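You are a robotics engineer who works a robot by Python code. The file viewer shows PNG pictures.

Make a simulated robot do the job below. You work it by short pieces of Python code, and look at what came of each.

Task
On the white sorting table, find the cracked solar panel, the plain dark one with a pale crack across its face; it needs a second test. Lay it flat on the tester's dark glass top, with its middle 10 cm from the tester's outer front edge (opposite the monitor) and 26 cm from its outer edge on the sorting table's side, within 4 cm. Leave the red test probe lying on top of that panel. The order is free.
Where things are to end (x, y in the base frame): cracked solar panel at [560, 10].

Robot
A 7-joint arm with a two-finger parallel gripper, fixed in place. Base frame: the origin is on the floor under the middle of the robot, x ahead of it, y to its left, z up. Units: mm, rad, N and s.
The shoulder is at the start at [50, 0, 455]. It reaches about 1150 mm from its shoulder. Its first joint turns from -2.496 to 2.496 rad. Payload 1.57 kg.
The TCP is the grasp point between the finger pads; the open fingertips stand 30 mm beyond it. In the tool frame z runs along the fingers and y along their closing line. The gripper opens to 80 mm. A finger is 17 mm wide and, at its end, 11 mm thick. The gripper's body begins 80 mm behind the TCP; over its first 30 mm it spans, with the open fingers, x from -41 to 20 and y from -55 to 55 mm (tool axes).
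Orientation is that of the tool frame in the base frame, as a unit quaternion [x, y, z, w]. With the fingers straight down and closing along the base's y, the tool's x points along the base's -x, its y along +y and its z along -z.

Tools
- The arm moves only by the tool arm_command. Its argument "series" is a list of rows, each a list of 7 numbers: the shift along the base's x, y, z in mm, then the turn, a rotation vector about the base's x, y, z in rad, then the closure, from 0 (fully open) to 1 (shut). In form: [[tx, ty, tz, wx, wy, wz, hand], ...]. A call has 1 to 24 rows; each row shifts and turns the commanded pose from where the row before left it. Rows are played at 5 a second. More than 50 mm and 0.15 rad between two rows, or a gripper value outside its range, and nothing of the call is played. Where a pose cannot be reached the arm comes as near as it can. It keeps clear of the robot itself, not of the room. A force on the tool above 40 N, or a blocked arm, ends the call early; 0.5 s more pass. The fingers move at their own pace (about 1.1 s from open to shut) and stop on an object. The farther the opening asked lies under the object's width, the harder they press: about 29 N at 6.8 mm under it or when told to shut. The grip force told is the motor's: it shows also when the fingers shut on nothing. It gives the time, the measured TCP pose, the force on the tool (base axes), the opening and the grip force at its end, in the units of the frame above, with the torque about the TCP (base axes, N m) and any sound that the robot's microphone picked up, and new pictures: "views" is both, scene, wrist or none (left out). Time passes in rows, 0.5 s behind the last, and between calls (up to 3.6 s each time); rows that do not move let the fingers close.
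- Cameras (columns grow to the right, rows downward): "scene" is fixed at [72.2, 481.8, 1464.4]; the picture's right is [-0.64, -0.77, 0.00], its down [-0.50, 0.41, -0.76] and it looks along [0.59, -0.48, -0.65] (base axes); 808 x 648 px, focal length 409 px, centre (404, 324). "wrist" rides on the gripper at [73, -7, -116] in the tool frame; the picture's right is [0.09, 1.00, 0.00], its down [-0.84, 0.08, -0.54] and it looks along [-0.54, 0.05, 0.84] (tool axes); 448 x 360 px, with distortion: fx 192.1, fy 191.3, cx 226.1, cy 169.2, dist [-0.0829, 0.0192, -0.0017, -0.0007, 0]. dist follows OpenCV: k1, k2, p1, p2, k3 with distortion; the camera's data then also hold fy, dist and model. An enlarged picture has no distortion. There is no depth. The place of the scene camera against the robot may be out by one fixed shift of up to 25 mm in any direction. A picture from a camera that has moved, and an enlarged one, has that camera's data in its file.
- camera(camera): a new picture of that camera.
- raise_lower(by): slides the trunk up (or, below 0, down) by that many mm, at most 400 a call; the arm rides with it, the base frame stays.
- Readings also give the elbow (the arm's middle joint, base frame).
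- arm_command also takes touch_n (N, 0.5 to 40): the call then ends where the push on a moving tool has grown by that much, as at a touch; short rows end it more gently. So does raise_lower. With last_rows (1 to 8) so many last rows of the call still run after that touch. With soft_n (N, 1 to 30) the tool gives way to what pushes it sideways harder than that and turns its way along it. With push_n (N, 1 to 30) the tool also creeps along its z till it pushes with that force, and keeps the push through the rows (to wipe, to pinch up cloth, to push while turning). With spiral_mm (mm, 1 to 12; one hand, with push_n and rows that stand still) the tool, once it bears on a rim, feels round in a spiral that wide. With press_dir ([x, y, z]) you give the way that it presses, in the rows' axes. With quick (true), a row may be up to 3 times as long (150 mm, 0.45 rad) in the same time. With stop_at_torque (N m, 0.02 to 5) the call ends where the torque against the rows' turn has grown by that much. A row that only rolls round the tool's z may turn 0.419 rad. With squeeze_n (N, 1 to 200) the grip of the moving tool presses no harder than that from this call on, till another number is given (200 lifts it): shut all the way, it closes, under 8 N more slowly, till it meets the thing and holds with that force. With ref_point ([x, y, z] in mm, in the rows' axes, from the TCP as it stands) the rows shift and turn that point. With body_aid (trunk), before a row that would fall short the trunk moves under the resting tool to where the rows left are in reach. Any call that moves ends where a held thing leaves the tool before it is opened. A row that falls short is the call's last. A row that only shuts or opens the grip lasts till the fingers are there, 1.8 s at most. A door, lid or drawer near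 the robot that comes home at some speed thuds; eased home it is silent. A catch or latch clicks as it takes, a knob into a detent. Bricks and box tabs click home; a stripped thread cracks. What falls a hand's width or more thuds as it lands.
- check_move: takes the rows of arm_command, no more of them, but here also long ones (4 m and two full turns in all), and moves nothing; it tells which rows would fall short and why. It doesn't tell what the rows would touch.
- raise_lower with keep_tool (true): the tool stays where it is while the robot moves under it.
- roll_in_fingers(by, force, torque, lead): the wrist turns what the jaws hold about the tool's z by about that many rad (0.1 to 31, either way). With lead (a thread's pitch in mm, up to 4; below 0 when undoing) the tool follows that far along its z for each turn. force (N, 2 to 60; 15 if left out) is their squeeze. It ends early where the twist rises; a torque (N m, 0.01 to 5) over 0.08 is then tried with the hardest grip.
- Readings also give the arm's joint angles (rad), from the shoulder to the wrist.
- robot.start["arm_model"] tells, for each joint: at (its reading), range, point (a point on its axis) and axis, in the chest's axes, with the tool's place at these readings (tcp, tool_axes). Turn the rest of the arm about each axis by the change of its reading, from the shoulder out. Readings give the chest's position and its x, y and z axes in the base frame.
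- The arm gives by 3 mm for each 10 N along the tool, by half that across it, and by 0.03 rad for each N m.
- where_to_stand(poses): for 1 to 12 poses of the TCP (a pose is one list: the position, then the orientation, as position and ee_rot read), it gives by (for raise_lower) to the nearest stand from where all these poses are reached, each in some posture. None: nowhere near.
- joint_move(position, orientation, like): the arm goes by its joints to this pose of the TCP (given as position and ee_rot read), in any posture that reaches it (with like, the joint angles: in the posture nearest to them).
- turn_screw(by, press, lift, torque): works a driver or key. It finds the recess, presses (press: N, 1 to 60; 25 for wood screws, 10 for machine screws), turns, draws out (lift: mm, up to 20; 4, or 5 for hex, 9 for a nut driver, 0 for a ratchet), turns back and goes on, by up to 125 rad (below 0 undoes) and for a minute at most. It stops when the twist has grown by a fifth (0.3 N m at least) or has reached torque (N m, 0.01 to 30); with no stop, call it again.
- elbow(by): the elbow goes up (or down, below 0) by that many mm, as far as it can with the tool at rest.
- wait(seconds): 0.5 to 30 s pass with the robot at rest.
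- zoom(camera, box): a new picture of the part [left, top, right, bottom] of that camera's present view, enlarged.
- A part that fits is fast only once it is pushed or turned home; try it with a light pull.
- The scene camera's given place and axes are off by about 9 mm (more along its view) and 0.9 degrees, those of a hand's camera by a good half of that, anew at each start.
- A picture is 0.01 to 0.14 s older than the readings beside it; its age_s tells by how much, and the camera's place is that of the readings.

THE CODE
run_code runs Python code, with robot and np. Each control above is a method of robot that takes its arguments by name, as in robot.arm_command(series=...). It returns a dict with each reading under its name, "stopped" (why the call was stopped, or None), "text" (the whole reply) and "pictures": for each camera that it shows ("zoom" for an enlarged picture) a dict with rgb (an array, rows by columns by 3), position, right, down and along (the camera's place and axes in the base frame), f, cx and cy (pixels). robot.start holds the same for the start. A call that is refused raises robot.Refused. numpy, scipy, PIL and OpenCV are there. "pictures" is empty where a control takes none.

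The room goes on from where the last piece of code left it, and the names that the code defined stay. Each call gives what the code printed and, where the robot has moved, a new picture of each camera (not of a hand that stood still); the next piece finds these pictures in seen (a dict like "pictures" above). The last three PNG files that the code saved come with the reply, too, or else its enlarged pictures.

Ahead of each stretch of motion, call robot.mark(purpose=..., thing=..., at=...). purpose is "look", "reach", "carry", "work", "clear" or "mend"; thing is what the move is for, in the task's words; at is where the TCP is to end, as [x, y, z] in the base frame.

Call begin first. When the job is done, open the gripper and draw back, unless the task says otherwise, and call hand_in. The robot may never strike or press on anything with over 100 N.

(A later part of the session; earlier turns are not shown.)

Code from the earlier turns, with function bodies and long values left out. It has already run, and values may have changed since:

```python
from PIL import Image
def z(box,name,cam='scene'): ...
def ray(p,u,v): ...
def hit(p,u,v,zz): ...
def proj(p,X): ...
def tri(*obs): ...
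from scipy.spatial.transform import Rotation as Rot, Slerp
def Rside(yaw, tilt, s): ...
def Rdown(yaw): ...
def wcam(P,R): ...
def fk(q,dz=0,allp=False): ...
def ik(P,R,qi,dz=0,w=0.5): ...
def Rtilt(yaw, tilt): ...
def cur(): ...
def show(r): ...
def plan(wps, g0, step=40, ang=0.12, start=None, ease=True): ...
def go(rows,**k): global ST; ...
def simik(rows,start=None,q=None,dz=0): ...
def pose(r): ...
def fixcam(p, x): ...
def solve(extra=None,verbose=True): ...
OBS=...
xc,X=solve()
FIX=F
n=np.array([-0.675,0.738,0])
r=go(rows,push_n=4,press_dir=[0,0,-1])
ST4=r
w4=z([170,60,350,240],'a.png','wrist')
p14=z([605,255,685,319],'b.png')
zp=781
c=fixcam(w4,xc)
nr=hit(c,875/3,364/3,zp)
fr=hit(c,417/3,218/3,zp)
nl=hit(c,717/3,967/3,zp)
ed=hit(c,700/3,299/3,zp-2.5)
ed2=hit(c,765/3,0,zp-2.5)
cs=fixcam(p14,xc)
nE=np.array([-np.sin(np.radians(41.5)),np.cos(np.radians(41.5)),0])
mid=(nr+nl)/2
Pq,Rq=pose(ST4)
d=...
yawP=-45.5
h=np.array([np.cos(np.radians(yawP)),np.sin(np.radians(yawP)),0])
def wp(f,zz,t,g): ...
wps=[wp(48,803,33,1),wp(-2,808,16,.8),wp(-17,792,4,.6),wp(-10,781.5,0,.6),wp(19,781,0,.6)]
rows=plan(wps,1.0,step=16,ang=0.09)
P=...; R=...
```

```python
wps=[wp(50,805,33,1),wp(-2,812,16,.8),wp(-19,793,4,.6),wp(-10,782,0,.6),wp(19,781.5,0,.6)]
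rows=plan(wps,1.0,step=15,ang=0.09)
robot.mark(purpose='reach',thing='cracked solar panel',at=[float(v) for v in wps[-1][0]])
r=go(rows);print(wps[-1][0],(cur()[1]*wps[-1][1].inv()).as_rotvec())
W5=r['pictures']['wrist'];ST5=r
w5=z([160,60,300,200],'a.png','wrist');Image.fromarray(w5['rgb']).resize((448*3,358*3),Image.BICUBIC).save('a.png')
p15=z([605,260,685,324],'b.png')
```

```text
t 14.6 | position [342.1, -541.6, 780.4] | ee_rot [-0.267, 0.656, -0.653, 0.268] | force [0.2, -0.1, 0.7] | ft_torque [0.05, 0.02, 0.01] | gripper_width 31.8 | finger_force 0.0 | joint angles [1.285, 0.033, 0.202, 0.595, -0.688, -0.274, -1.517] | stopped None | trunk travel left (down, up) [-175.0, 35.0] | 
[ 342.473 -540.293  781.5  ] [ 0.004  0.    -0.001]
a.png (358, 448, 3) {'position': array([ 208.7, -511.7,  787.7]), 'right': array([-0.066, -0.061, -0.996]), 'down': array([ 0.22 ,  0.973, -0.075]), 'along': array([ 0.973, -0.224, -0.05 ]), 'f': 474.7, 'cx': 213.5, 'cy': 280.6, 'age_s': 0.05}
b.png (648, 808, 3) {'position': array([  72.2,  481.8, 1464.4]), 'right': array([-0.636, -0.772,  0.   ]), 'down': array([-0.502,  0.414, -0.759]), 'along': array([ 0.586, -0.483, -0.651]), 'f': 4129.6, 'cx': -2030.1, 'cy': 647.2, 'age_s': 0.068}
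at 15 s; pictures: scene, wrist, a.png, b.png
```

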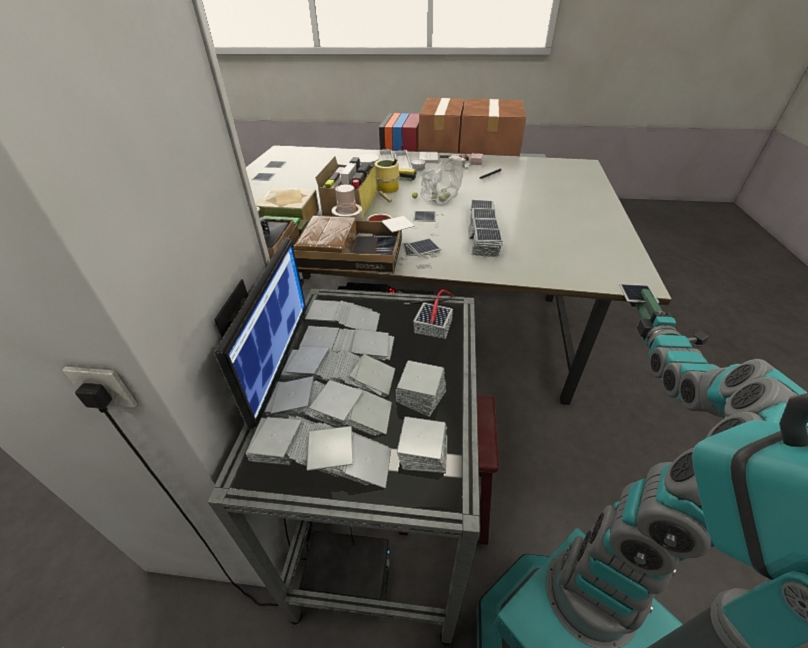

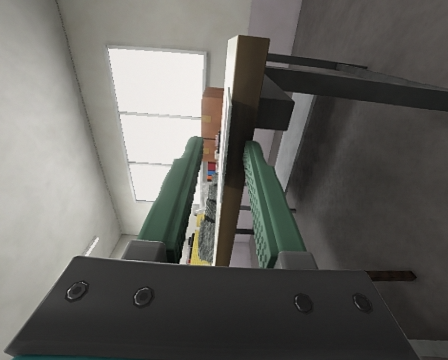

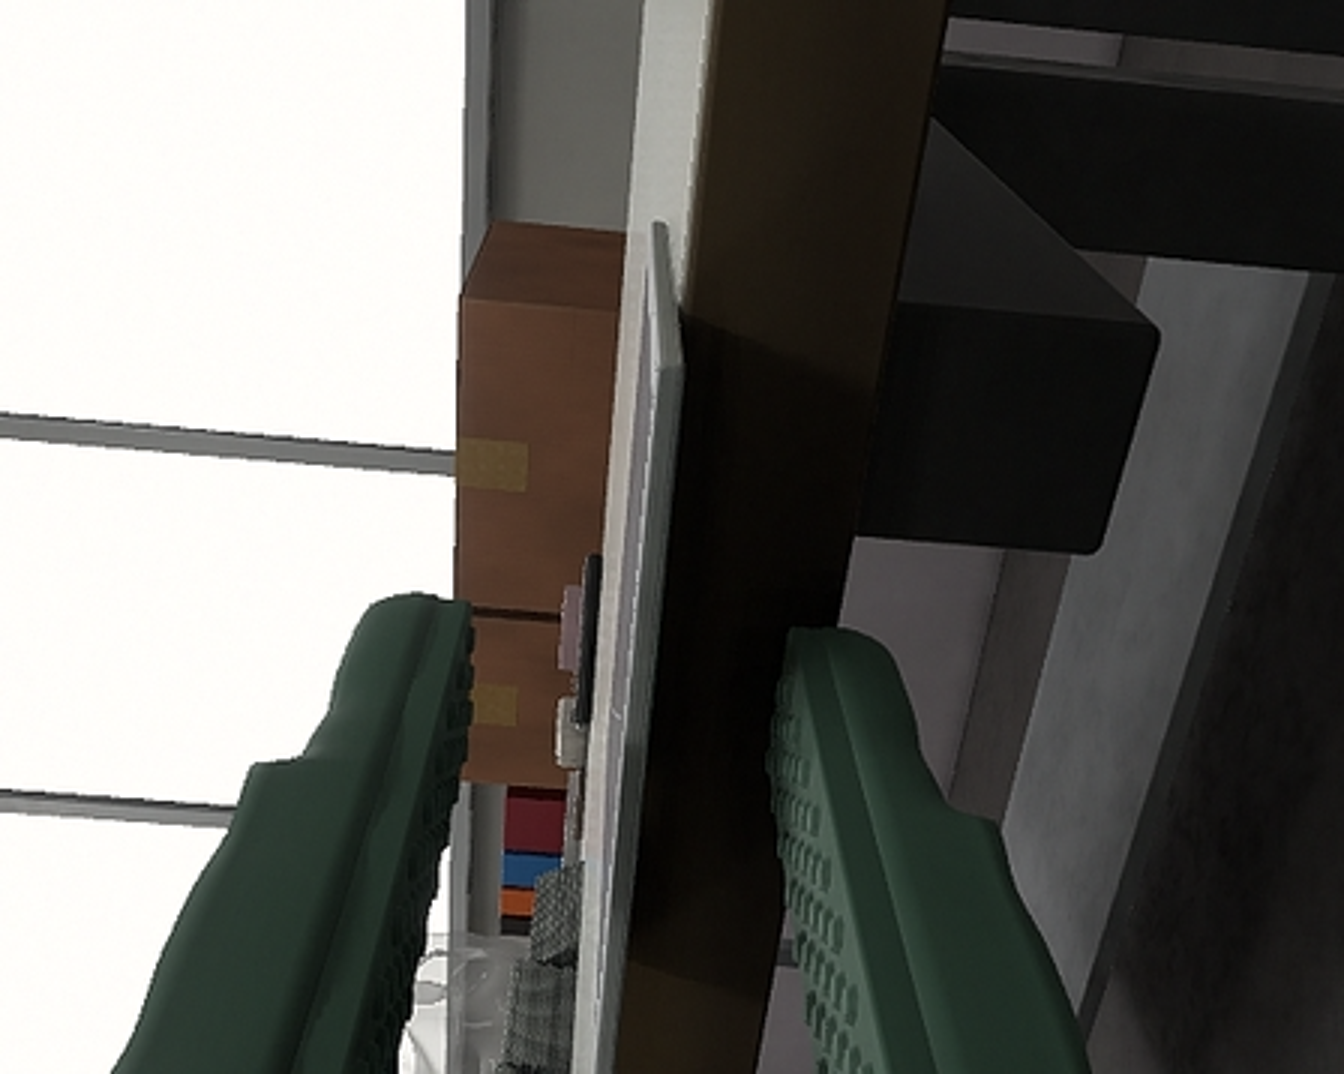

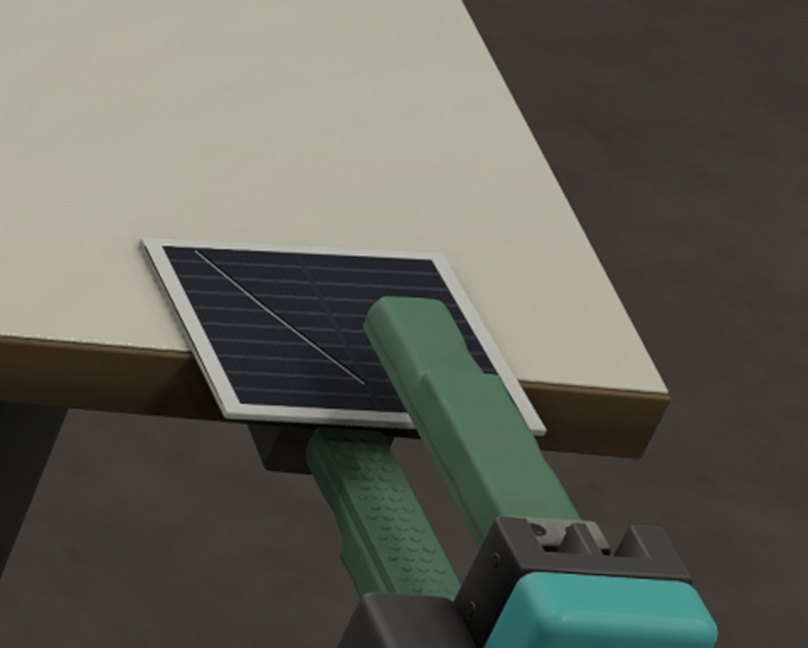

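```python
robot.mark(purpose='reach',thing='cracked solar panel',at=[342.1,-541.6,780.4])
r=go([[0,0,0,0,0,0,1]],squeeze_n=15,views='none')
if r['gripper_width']>5: r=go([[0,0,0,0,0,0,1]]*2,views='none')
w6=z([160,60,300,200],'a.png','wrist');Image.fromarray(w6['rgb']).resize((448*2,358*2),Image.BICUBIC).save('a.png')
p16=z([605,260,685,324],'b.png');ST6=r
p17=z([380,285,500,405],'c.png')
```

```text
t 16.8 | position [343.0, -540.9, 780.5] | ee_rot [0.267, -0.654, 0.655, -0.268] | force [0.2, -0.3, -0.4] | ft_torque [-0.01, -0.03, -0.01] | gripper_width 1.7 | finger_force 15.7 | joint angles [1.283, 0.033, 0.199, 0.597, -0.684, -0.278, -1.517] | stopped None | trunk travel left (down, up) [-175.0, 35.0] | 
a.png (358, 448, 3) {'position': array([ 207.7, -510.3,  788.4]), 'right': array([-0.064, -0.064, -0.996]), 'down': array([ 0.22 ,  0.973, -0.076]), 'along': array([ 0.973, -0.224, -0.048]), 'f': 474.7, 'cx': 213.5, 'cy': 280.6, 'age_s': 0.025}
b.png (648, 808, 3) {'position': array([  72.2,  481.8, 1464.4]), 'right': array([-0.636, -0.772,  0.   ]), 'down': array([-0.502,  0.414, -0.759]), 'along': array([ 0.586, -0.483, -0.651]), 'f': 4129.6, 'cx': -2030.1, 'cy': 647.2, 'age_s': 0.076}
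c.png (648, 808, 3) {'position': array([  72.2,  481.8, 1464.4]), 'right': array([-0.636, -0.772,  0.   ]), 'down': array([-0.502,  0.414, -0.759]), 'along': array([ 0.586, -0.483, -0.651]), 'f': 2207.9, 'cx': 209.6, 'cy': 210.6, 'age_s': 0.076}
at 17 s; pictures: scene, wrist, a.png, b.png, c.png
```

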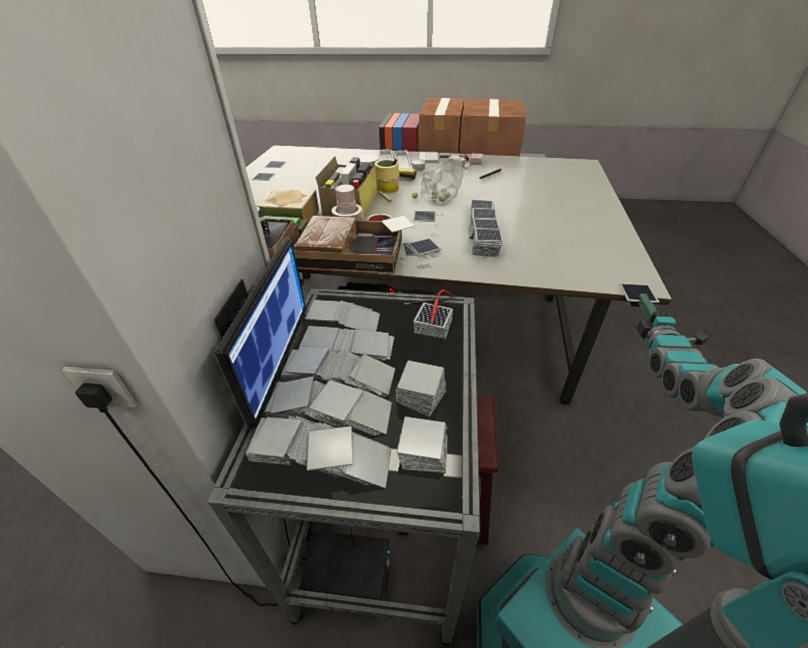

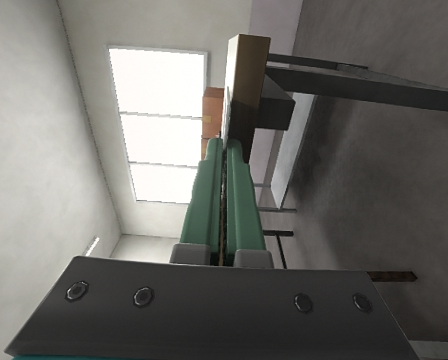

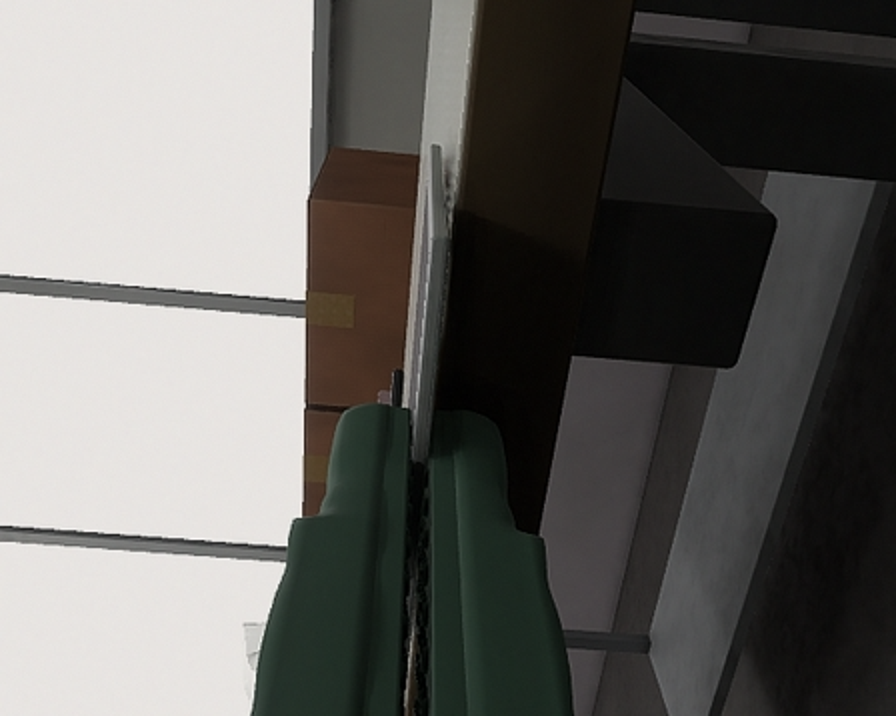

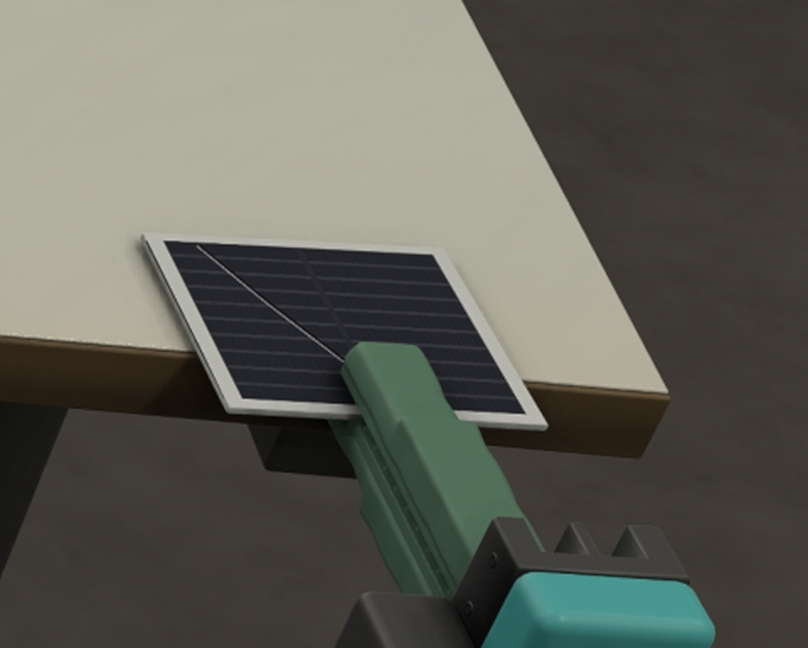

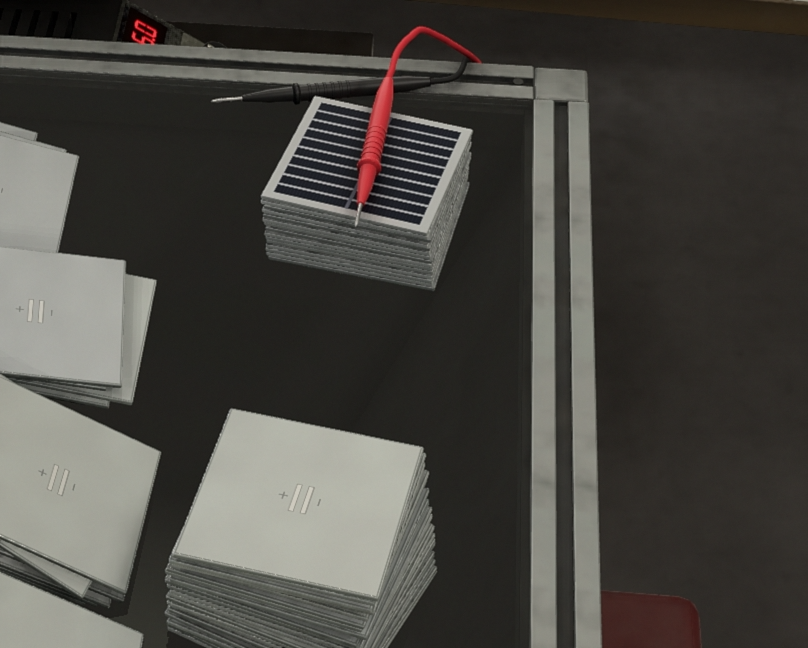

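```python
def quad(p,pts,size=80):
    c=fixcam(p,xc)
    P=[hit(c,*q,800) for q in pts];L=np.mean([np.linalg.norm(P[i]-P[i-1]) for i in range(4)])
    zz=c['position'][2]-(c['position'][2]-800)*size/L
    return np.array([hit(c,*q,zz) for q in pts])
A=X['A'];e1=(X['B']-A)/np.linalg.norm(X['B']-A);e2=(X['C']-A)/np.linalg.norm(X['C']-A)
print(A,e1,e2)
def T(P): P=np.atleast_2d(P);return np.c_[(P-A)@e1,(P-A)@e2,P[:,2]].round(1)
s1=quad(p17,[(316,97),(472,130),(427,233),(261,195)]);print('probe stack',s1,T(s1))
s2=quad(p17,[(230,408),(423,447),(377,597),(172,553)]);print('stack2',s2,T(s2))
s0=quad(p16,[(143,234),(442,249),(547,425),(227,408)]);print('held',s0)
Pq,Rq=pose(ST6);c=fixcam(p16,xc)
held=np.array([Rq.inv().apply(hit(c,*q,782)-Pq) for q in [(143,234),(442,249),(547,425),(227,408)]]);print(held,held.mean(0))
c=fixcam(p17,xc)
for nme,q in dict(s1b=(434,290),s1bl=(267,258),s2b=(437,571),pile=(156,280),pile2=(134,405),pile3=(161,453),fin=(533,400),fout=(595,400)).items():print(nme,T(hit(c,*q,752)))
print(T(np.array([560,10,752.])),proj(c,[560,10,752]))
from PIL import ImageDraw
im=Image.fromarray(p17['rgb']);dr=ImageDraw.Draw(im)
G=np.array([560,10,752.]);dr.polygon([tuple(proj(c,G+a*40*e1+b*40*e2)) for a,b in((1,1),(1,-1),(-1,-1),(-1,1))],outline='yellow');im.save('a.png')
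```

```text
[ 672.245 -245.357  752.475] [-0.705  0.709  0.   ] [ 0.707  0.707 -0.   ]
probe stack [[ 719.412 -100.566  777.831]
 [ 651.365 -141.82   777.831]
 [ 609.832  -73.524  777.831]
 [ 679.202  -31.888  777.831]] [[ 69.3 135.7 777.8]
 [ 88.1  58.4 777.8]
 [165.8  77.4 777.8]
 [146.4 155.8 777.8]]
stack2 [[564.196  79.885 799.799]
 [498.28   33.784 799.799]
 [453.044  99.107 799.799]
 [518.608 145.422 799.799]] [[306.7 153.5 799.8]
 [320.6  74.3 799.8]
 [398.8  88.5 799.8]
 [385.3 167.6 799.8]]
held [[ 439.02  -586.     775.399]
 [ 382.767 -642.295  775.399]
 [ 325.905 -586.219  775.399]
 [ 382.804 -529.138  775.399]]
[[-41.623  -1.303  89.559]
 [ 37.179  -1.362  90.33 ]
 [ 38.474  -1.509  11.26 ]
 [-41.331  -1.449  10.382]] [-1.825 -1.406 50.383]
s1b [[176.1  72.4 752. ]]
s1bl [[161.6 151.5 752. ]]
s2b [[343.7  65.4 752. ]]
pile [[181.9 201.8 752. ]]
pile2 [[263.2 200.9 752. ]]
pile3 [[290.4 185.5 752. ]]
fin [[242.8  26.8 752. ]]
fout [[240.1  -0.2 752. ]]
[[260.2 101.2 752. ]] [361.224 416.526]
at 17 s; pictures: a.png
```

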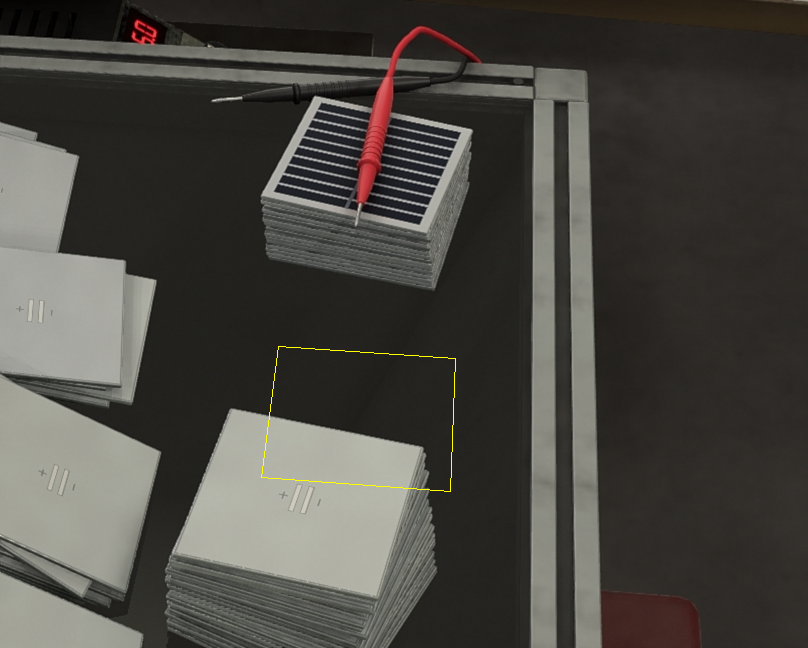

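```python
def Wp(a,b,zz): return np.r_[(A+a*e1+b*e2)[:2],zz]
P,R=cur()
wps=[(P+[-6,6,28],R,1),(np.array([380,-440,845.]),Rside(-32,3,-1),1),(Wp(110,-110,848),Rside(15,9,-1),1),(Wp(248,-15,832),Rside(45,14,-1),1)]
print([w[0].round() for w in wps])
wps[2]=(np.array([450,-240,850.]),Rside(8,9,-1),1)
rows=plan(wps,1.0,step=38,ang=0.11)
print(len(rows),robot.check_move(series=rows)['text'])
Pp,Rp=cur()
for rr in rows:
    Pp=Pp+rr[:3];Rp=Rot.from_rotvec(rr[3:6])*Rp
    print(Pp.round(),T(Pp+Rp.apply(held)).max(0),T(Pp+Rp.apply(held)).min(0))
e=(Pp,Rp)
def tippose(a,b,zz,t,o=0.85):
    R=Rside(45,t,-1);return Wp(a,b,zz)-R.apply([0,o+10,29]),R
more=[tippose(248,78,757,14)+(1,),tippose(248,78,757,55,15)+(.6,),tippose(248,40,765,60,15)+(.6,)]
longrows=[]
Pp,Rp=cur()
for w in wps+more:
    longrows.append([float(v) for v in np.r_[w[0]-Pp,(w[1]*Rp.inv()).as_rotvec(),w[2]]]);Pp,Rp=w[0],w[1]
print(robot.check_move(series=longrows)['text'])
w=dict(W5);D=e[1]*pose(ST5)[1].inv();w['position']=e[0]+D.apply(W5['position']-pose(ST5)[0])
for k in('right','down','along'):w[k]=D.apply(W5[k])
print([proj(w,Wp(*a)).round() for a in((297,130,752),(343,65,752),(176,72,752),(310,153,805),(120,105,790),(248,0,752))])
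```

```text
[array([ 337., -535.,  808.]), array([ 380., -440.,  845.]), array([ 517., -245.,  848.]), array([487., -80., 832.])]
17 every row is in reach
[ 338. -538.  801.] [  18.  -401.9  802.3] [ -61.4 -481.7  802.3]
[ 342. -520.  822.] [  30.3 -381.4  823.9] [ -53.6 -465.3  822.7]
[ 359. -484.  837.] [  46.8 -337.1  838.3] [ -42.9 -426.8  835.6]
[ 378. -446.  845.] [  64.5 -290.4  845.5] [ -30.3 -385.2  841.5]
[ 391. -413.  846.] [  82.7 -250.7  847.2] [ -17.7 -351.1  841.5]
[ 403. -381.  848.] [ 101.3 -211.9  848.4] [  -3.8 -317.   841.2]
[ 415. -349.  849.] [ 120.1 -174.5  849.3] [  11.5 -283.1  840.6]
[ 426. -318.  849.] [ 138.9 -138.9  849.8] [  28.2 -249.6  839.9]
[ 436. -287.  850.] [ 157.8 -105.4  850. ] [  46.2 -216.9  839. ]
[ 445. -257.  850.] [176.5 -74.4 849.9] [  65.5 -185.2  837.9]
[ 453. -228.  850.] [195.1 -46.  849.6] [  85.8 -154.9  836.5]
[ 461. -200.  849.] [213.2 -19.7 848.3] [ 106.9 -125.4  833.9]
[ 468. -172.  846.] [230.8   4.6 845.9] [128.7 -96.5 830.1]
[ 474. -145.  843.] [248.   26.8 842.4] [151.4 -68.5 825.5]
[ 480. -118.  839.] [264.8  46.8 838.2] [174.7 -41.5 820.2]
[485. -93. 834.] [281.2  64.7 833.3] [198.7 -15.6 814.5]
[487. -80. 832.] [289.8  73.5 830.9] [209.5  -4.  811.5]
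every row is in reach
[array([251., 143.]), array([261., 192.]), array([289.,  60.]), array([214., 145.]), array([251.,  -9.]), array([309., 156.])]
at 17 s; pictures: scene, wrist
```

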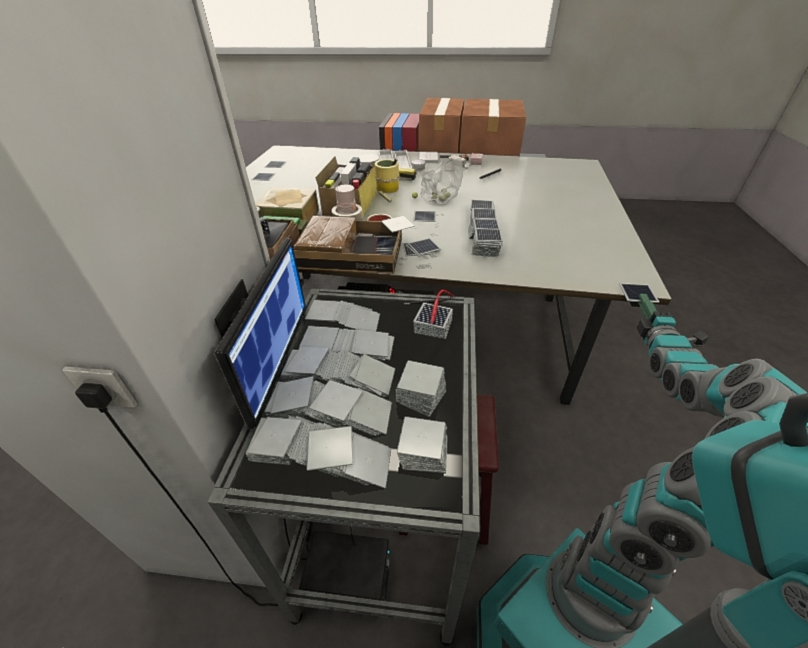

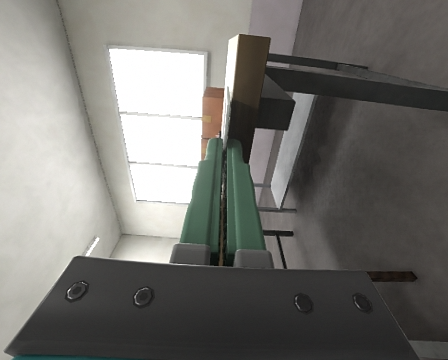

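```python
wps[3]=(Wp(246,-15,835),Rside(45,14,-1),1)
rows=plan(wps,1.0,step=32,ang=0.09)
robot.mark(purpose='carry',thing='cracked solar panel',at=[float(v) for v in tippose(248,78,757,14)[0]])
r=go(rows);ST7=r;W7=r['pictures']['wrist']
print(wps[3][0],(cur()[1]*wps[3][1].inv()).as_rotvec())
Image.fromarray(W7['rgb']).resize((1344,1080),Image.BICUBIC).save('a.png')
w7=z([190,90,340,210],'b.png','wrist');Image.fromarray(w7['rgb']).resize((448*3,358*3),Image.BICUBIC).save('b.png')
p18=z([400,290,540,402],'c.png')
```

```text
t 22.9 | position [488.4, -82.7, 835.5] | ee_rot [0.728, -0.302, 0.237, -0.568] | force [-0.3, -0.6, 0.1] | ft_torque [-0.01, 0.0, 0.01] | gripper_width 1.7 | finger_force 15.0 | joint angles [0.934, -0.009, 0.0, 0.506, -1.855, -0.532, -0.452] | stopped None | trunk travel left (down, up) [-175.0, 35.0] | 
[488.085 -81.619 835.   ] [-0.002 -0.001 -0.003]
b.png (358, 448, 3) {'position': array([ 460. , -213.3,  869.7]), 'right': array([-0.105, -0.238, -0.966]), 'down': array([-0.977,  0.207,  0.055]), 'along': array([ 0.187,  0.949, -0.254]), 'f': 549.9, 'cx': 106.3, 'cy': 236.5, 'age_s': 0.043}
c.png (648, 808, 3) {'position': array([  72.2,  481.8, 1464.4]), 'right': array([-0.636, -0.772,  0.   ]), 'down': array([-0.502,  0.414, -0.759]), 'along': array([ 0.586, -0.483, -0.651]), 'f': 2359.7, 'cx': 23.1, 'cy': 197.0, 'age_s': 0.094}
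at 23 s; pictures: scene, wrist, a.png, b.png, c.png
```

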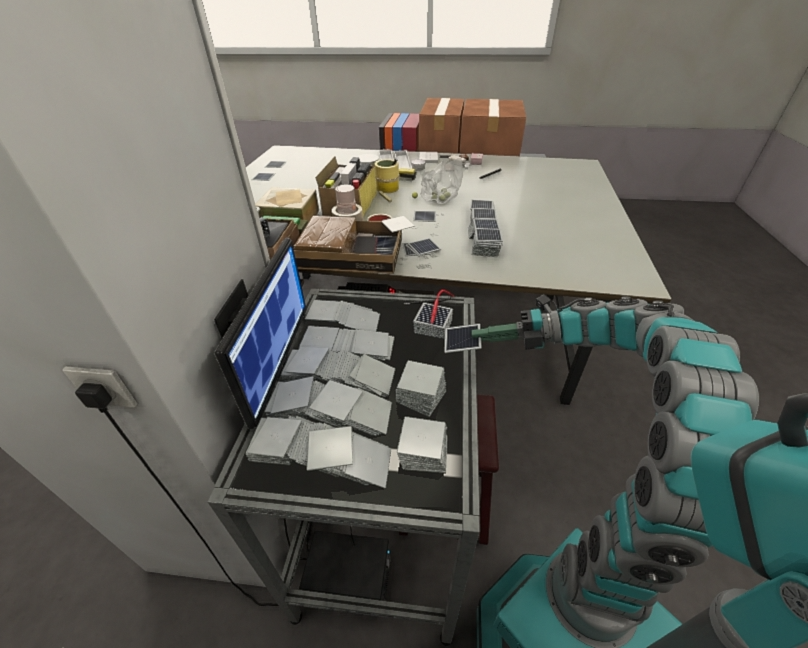

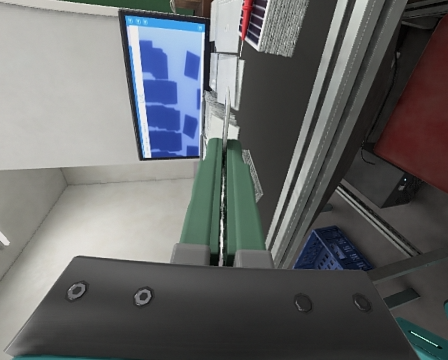

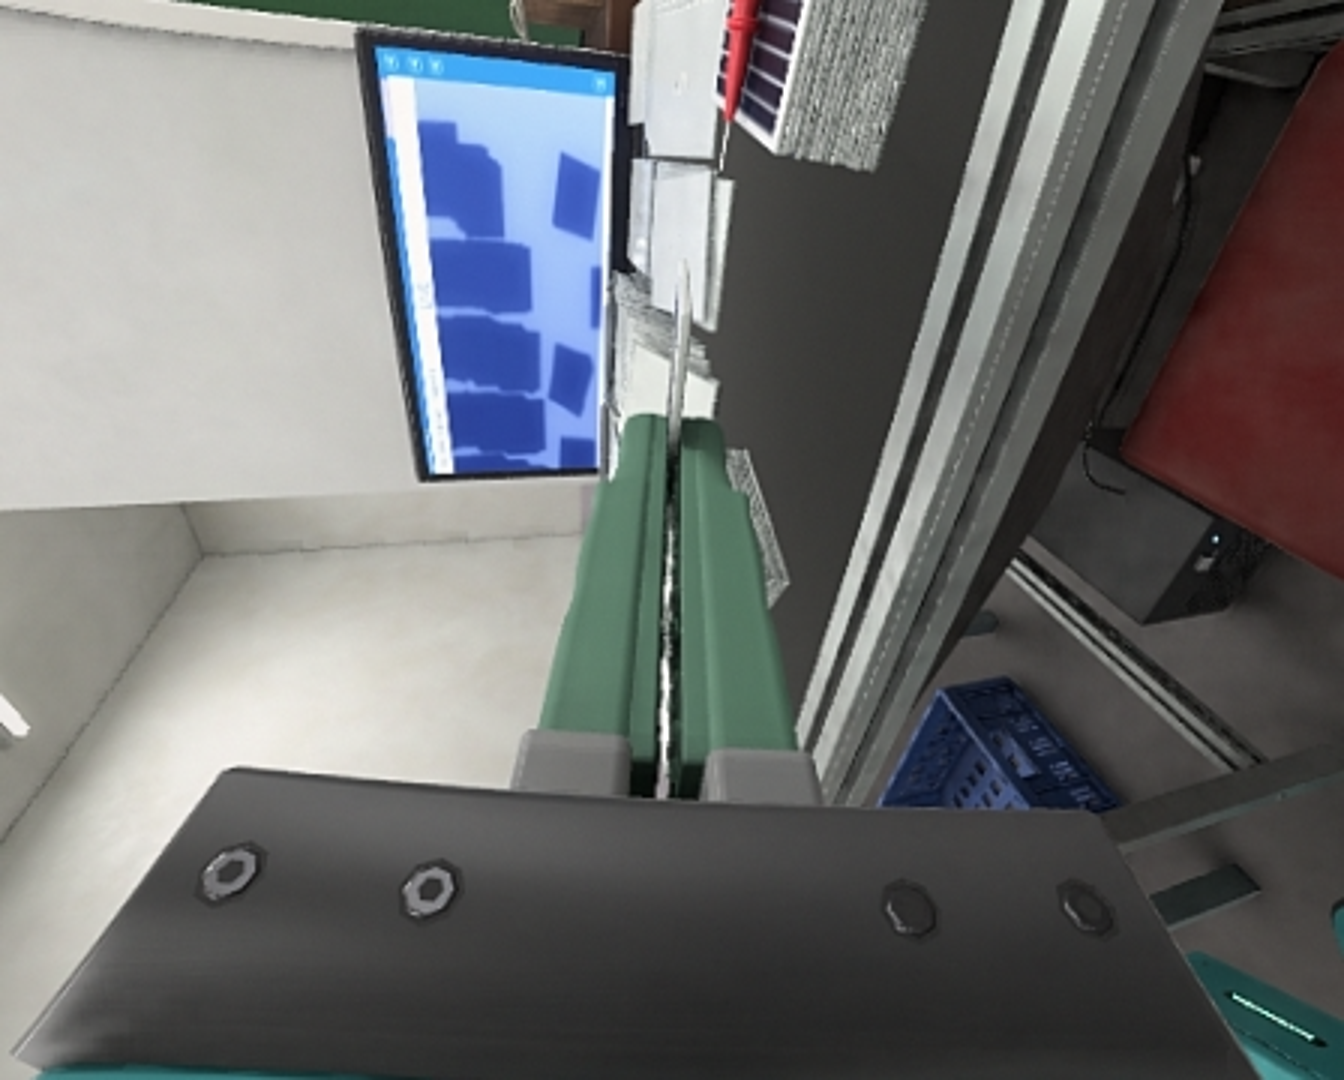

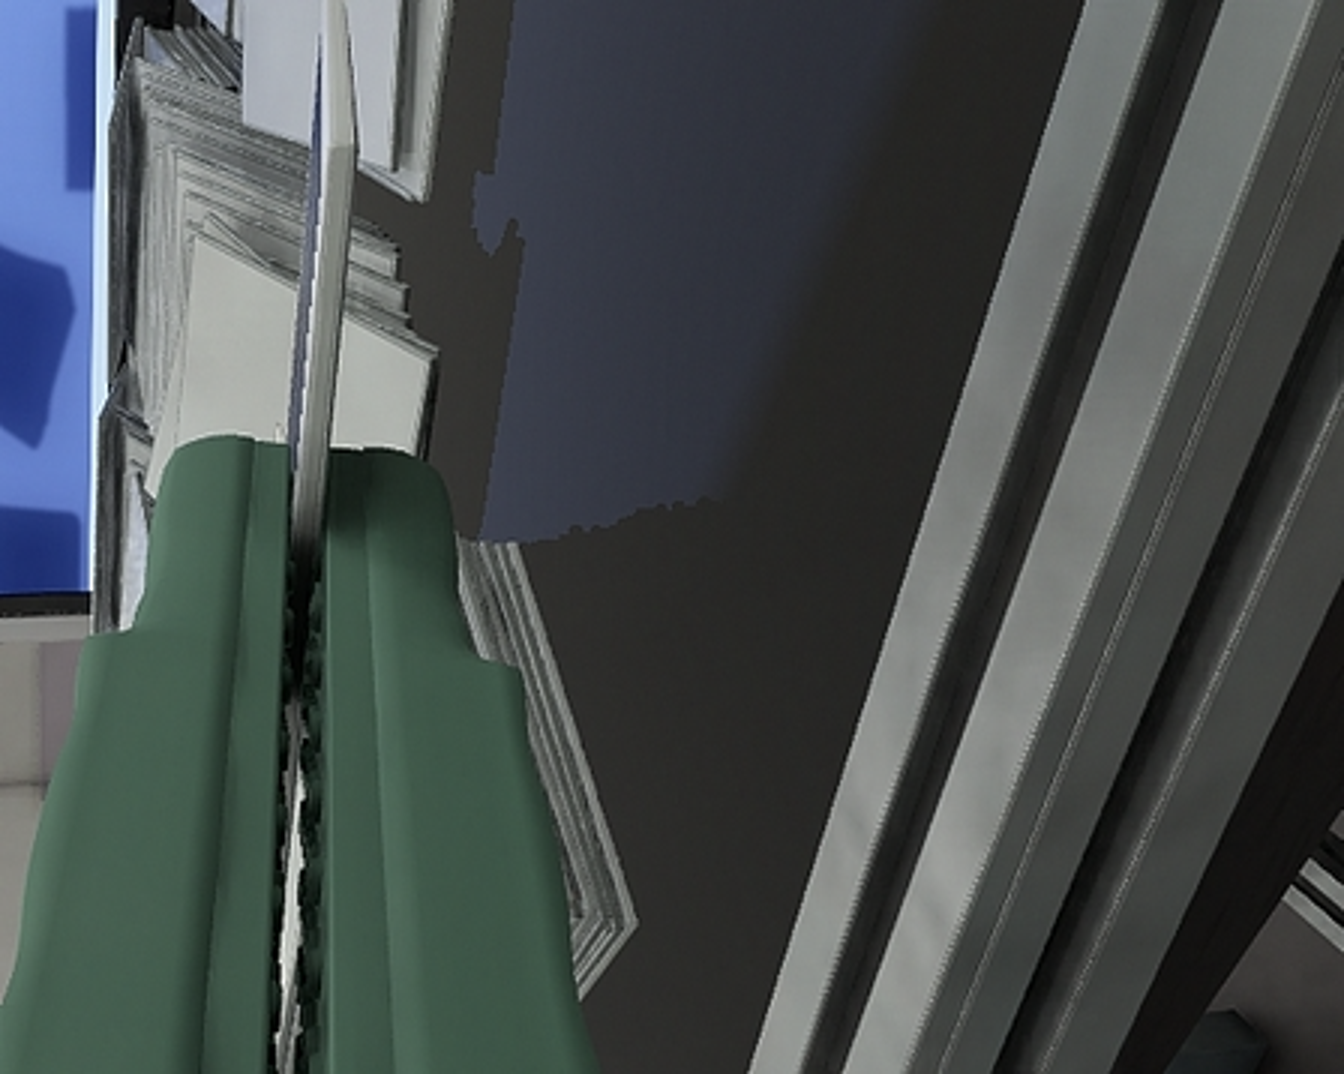

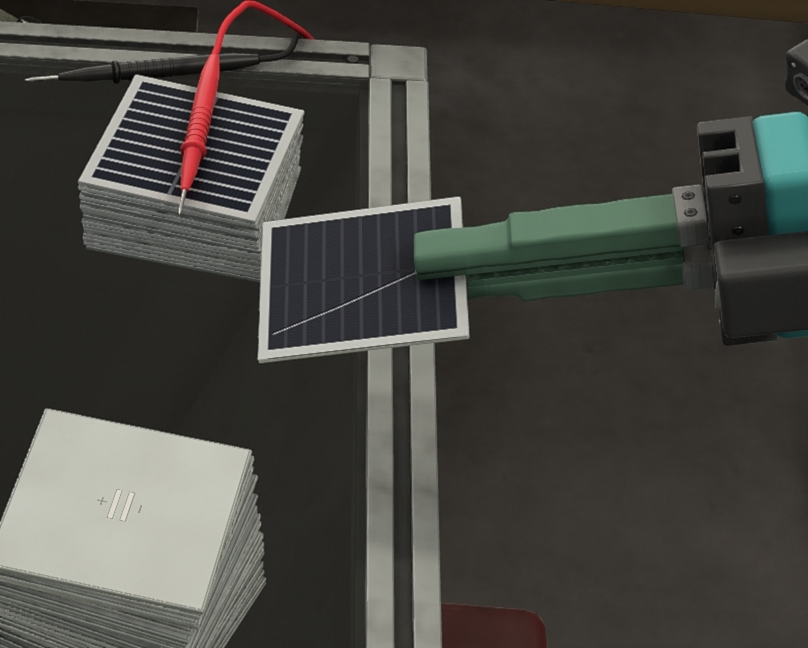

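```python
PO7=pose(ST7)
OBS+=[('s1t',p17,427,233,2),('s1t',W7,776/3,152/3,1),('s1b',p17,434,290,2),('s1b',W7,876/3,171/3,1),('s2b',p17,437,571,2),('s2b',w7,638/3,922/3,1.5),
('pt',p17,356,226,2),('pt',W7,722/3,170/3,1),('pc',p17,361,202,2),('pc',W7,729/3,120/3,1),('pile3',p17,161,453,2),('pile3',w7,440/3,350/3,1.5)]
for hq,uv in zip(held,[(258,358),(263,223),(461,197),(469,334)]):
    print(proj(fixcam(p18,xc),PO7[0]+PO7[1].apply(hq)),uv)
    FIX.append((PO7[0]+PO7[1].apply(hq),p18,uv[0],uv[1],6))
def linres(c,u,v,Pa,Pb):
    o,d=ray(c,u,v);nn=np.cross(d,Pb-Pa);return (Pa-o)@nn/np.linalg.norm(nn)
def extra(x,X):
    c=fixcam(w7,x);r=[linres(c,u/3,v/3,X['A'],X['B'])/1.5 for u,v in((1320,0),(935,1070))]
    r+=[(X['s1b'][2]-X['s2b'][2])/1]
    return r
xc,X=solve(extra)
A=X['A'];e1=(X['B']-A)/np.linalg.norm(X['B']-A);e2=(X['C']-A)/np.linalg.norm(X['C']-A)
for k in('s1t','s1b','s2b','pt','pc','pile3'):print(k,T(X[k]))
zg=X['s2b'][2];c=fixcam(w7,xc)
print('stack2 left bottom corner',T(hit(c,519/3,545/3,zg)),'goal',T(np.array([560,10,zg])))
print('frame inner',T(hit(c,1085/3,0,A[2])),T(hit(c,750/3,1070/3,A[2])),'outer',T(hit(c,1320/3,0,A[2])),T(hit(c,935/3,1070/3,A[2])))
print('stack 2 top',T(quad(p17,[(230,408),(423,447),(377,597),(172,553)],79.3)))
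print('stack 1 top',T(quad(p17,[(316,97),(472,130),(427,233),(261,195)],79.3)))
```

```text
[261.806 357.66 ] (258, 358)
[267.198 221.303] (263, 223)
[462.978 195.318] (461, 197)
[470.986 334.709] (469, 334)
cost 15.731917105304309 x [ 9.96   7.485 14.287 -0.287 -1.227 -0.099  2.489  2.1    8.685  0.718
 -0.264  0.037]
[-0.   0.5 -0.6  0.3 -0.1  0.  -0.2 -0.1 -0.4 -0.2  0.2 -0.5 -0.1  0.1
  0.2 -0.1 -0.   0.  -0.1  0.   0.3 -0.1  0.3 -0.   0.6 -0.4 -0.6 -0.
 -0.7 -0.2 -0.5 -0.4  0.4 -0.  -0.1  0.3  0.2 -0.  -0.   0.1  0.1  0.1
  0.1  0.2 -0.1  0.   0.4 -0.4 -0.4  0.1 -0.  -0.1  0.1  0.1  0.1  0.2
 -0.3 -0.2  0.3  0.3 -0.1 -0.3  0.   0.2 -0.1 -0.1  0.1  0.4 -0.3 -0.3
 -0.1 -0.2  0.2  0.2 -0.1 -0.4  0.6 -0.5 -0.2  0.5  2.1  0.6 -0.8  0.2
  0.6  0.2 -0.1 -0.5  0.1 -0.8 -0.2 -0.7 -0.3 -0.3  0.7  0.5  0.8 -0.5
 -2.  -0.2  0.8  0.7  2.2  1.8 -0.7  0.1  0.  -0.1  0.  -0.   0.3  0.1
  0.  -0.1  0.  -0.  -0.8 -0.7  1.  -0.1]
A [ 673.6 -248.4  748. ] [3.3 2.9 2. ]
B [220.  203.7 747.8] [3.1 3.  2.1]
C [1005.2   84.8  748. ] [5.6 3.5 2.3]
f1 [ 536.6 -759.1    0. ] [2.8 3.6 2. ]
f2 [ 510.6 -783.8   -0.1] [2.8 3.6 2. ]
fl [ 477.9 -623.5  780.4] [1.5 2.2 1.1]
fr [ 422.  -679.8  780.6] [1.1 0.9 1. ]
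nl [ 422.1 -567.8  780.5] [1.  0.6 0.8]
nr [ 366.1 -623.7  780.4] [0.9 0.6 0.9]
pc [630.9 -53.2 791.7] [1.3 1.2 1.1]
pile3 [595.   91.  753.3] [1.1 1.5 1.1]
pt [620.3 -40.8 791.6] [1.3 1.2 1.1]
s1b [597.9 -71.  750.5] [1.2 1.1 1.1]
s1t [602.7 -68.4 784.2] [1.2 1.1 1.1]
s2b [474.   42.4 750.6] [0.8 1.4 0.9]
tc [ 312.1 -620.8  777.9] [0.9 0.6 0.8]
tf [ 1019.6 -1413.2   777.9] [ 9.  11.1  2.1]
s1t [[177.2  77.6 784.2]]
s1b [[178.8  72.4 750.5]]
s2b [[346.6  65.3 750.6]]
pt [[184.2 109.6 791.6]]
pc [[167.9 108.3 791.7]]
pile3 [[295.3 185.2 753.3]]
stack2 left bottom corner [[314.9 136.4 750.6]] goal [[262.8 103.  750.6]]
frame inner [[202.   30.5 748. ]] [[346.3  30.5 748. ]] outer [[197.    1.6 748. ]] [[314.6  -2.  748. ]]
stack 2 top [[314.4 153.1 803.5]
 [328.1  74.6 803.5]
 [405.6  88.7 803.5]
 [392.3 167.1 803.5]]
stack 1 top [[ 79.1 135.4 781.8]
 [ 97.7  58.8 781.8]
 [174.8  77.5 781.8]
 [155.5 155.3 781.8]]
at 23 s; pictures: none, as the robot has not moved
```

```python
Rl=Rside(45,12.5,-1)
wps=[(Wp(253,38,808),Rside(45,13,-1),1),(Wp(255,54,778),Rl,1)]
rows=plan(wps,1.0,step=20)
print(len(rows),robot.check_move(series=rows)['text'])
robot.mark(purpose='carry',thing='cracked solar panel',at=[float(v) for v in Wp(255,54,771)])
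r=go(rows,views='none');print(T(cur()[0]))
r=go([[0,0,-0.8,0,0,0,1]]*13,touch_n=1.5)
P,R=cur();print(T(P),'far edge',T(P+R.apply([[-41,1.2,90],[38,1.2,90]])),'tip',T(P+R.apply([0,11.5,29])))
ST8=r
w8=z([170,60,320,180],'a.png','wrist');Image.fromarray(w8['rgb']).resize((448*3,358*3),Image.BICUBIC).save('a.png')
p19=z([390,300,510,396],'b.png')
```

```text
6 every row is in reach
t 24.6 | position [529.2, -32.4, 777.2] | ee_rot [0.722, -0.299, 0.237, -0.577] | force [0.1, 0.1, 0.2] | ft_torque [-0.01, 0.04, -0.01] | gripper_width 1.7 | finger_force 15.4 | joint angles [0.726, 0.009, 0.023, 0.55, -1.752, -0.456, -0.63] | stopped None | trunk travel left (down, up) [-175.0, 35.0] | 
[[254.7  51.3 777.2]]
t 27.4 | position [531.0, -30.8, 771.2] | ee_rot [0.722, -0.299, 0.237, -0.577] | force [-0.3, -0.6, 0.7] | ft_torque [0.04, -0.03, 0.0] | gripper_width 1.7 | finger_force 15.0 | joint angles [0.721, 0.012, 0.024, 0.553, -1.747, -0.452, -0.654] | stopped stopped in row 12: the force on the tool changed by as much as was asked; the commanded pose now lies on the row's line, as far along as the tool got | trunk travel left (down, up) [-175.0, 35.0] | 
[[254.6  53.7 771.2]] far edge [[295.7 141.2 750.2]
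 [216.7 141.2 750. ]] tip [[254.7  79.4 753.6]]
a.png (358, 448, 3) {'position': array([ 504.3, -161.5,  802.7]), 'right': array([-0.092, -0.219, -0.971]), 'down': array([-0.978,  0.204,  0.046]), 'along': array([ 0.188,  0.954, -0.233]), 'f': 549.1, 'cx': 166.2, 'cy': 326.5, 'age_s': 0.023}
b.png (648, 808, 3) {'position': array([  72.2,  481.8, 1464.4]), 'right': array([-0.636, -0.772,  0.   ]), 'down': array([-0.502,  0.414, -0.759]), 'along': array([ 0.586, -0.483, -0.651]), 'f': 2753.0, 'cx': 94.3, 'cy': 162.4, 'age_s': 0.074}
at 27 s; pictures: scene, wrist, a.png, b.png
```

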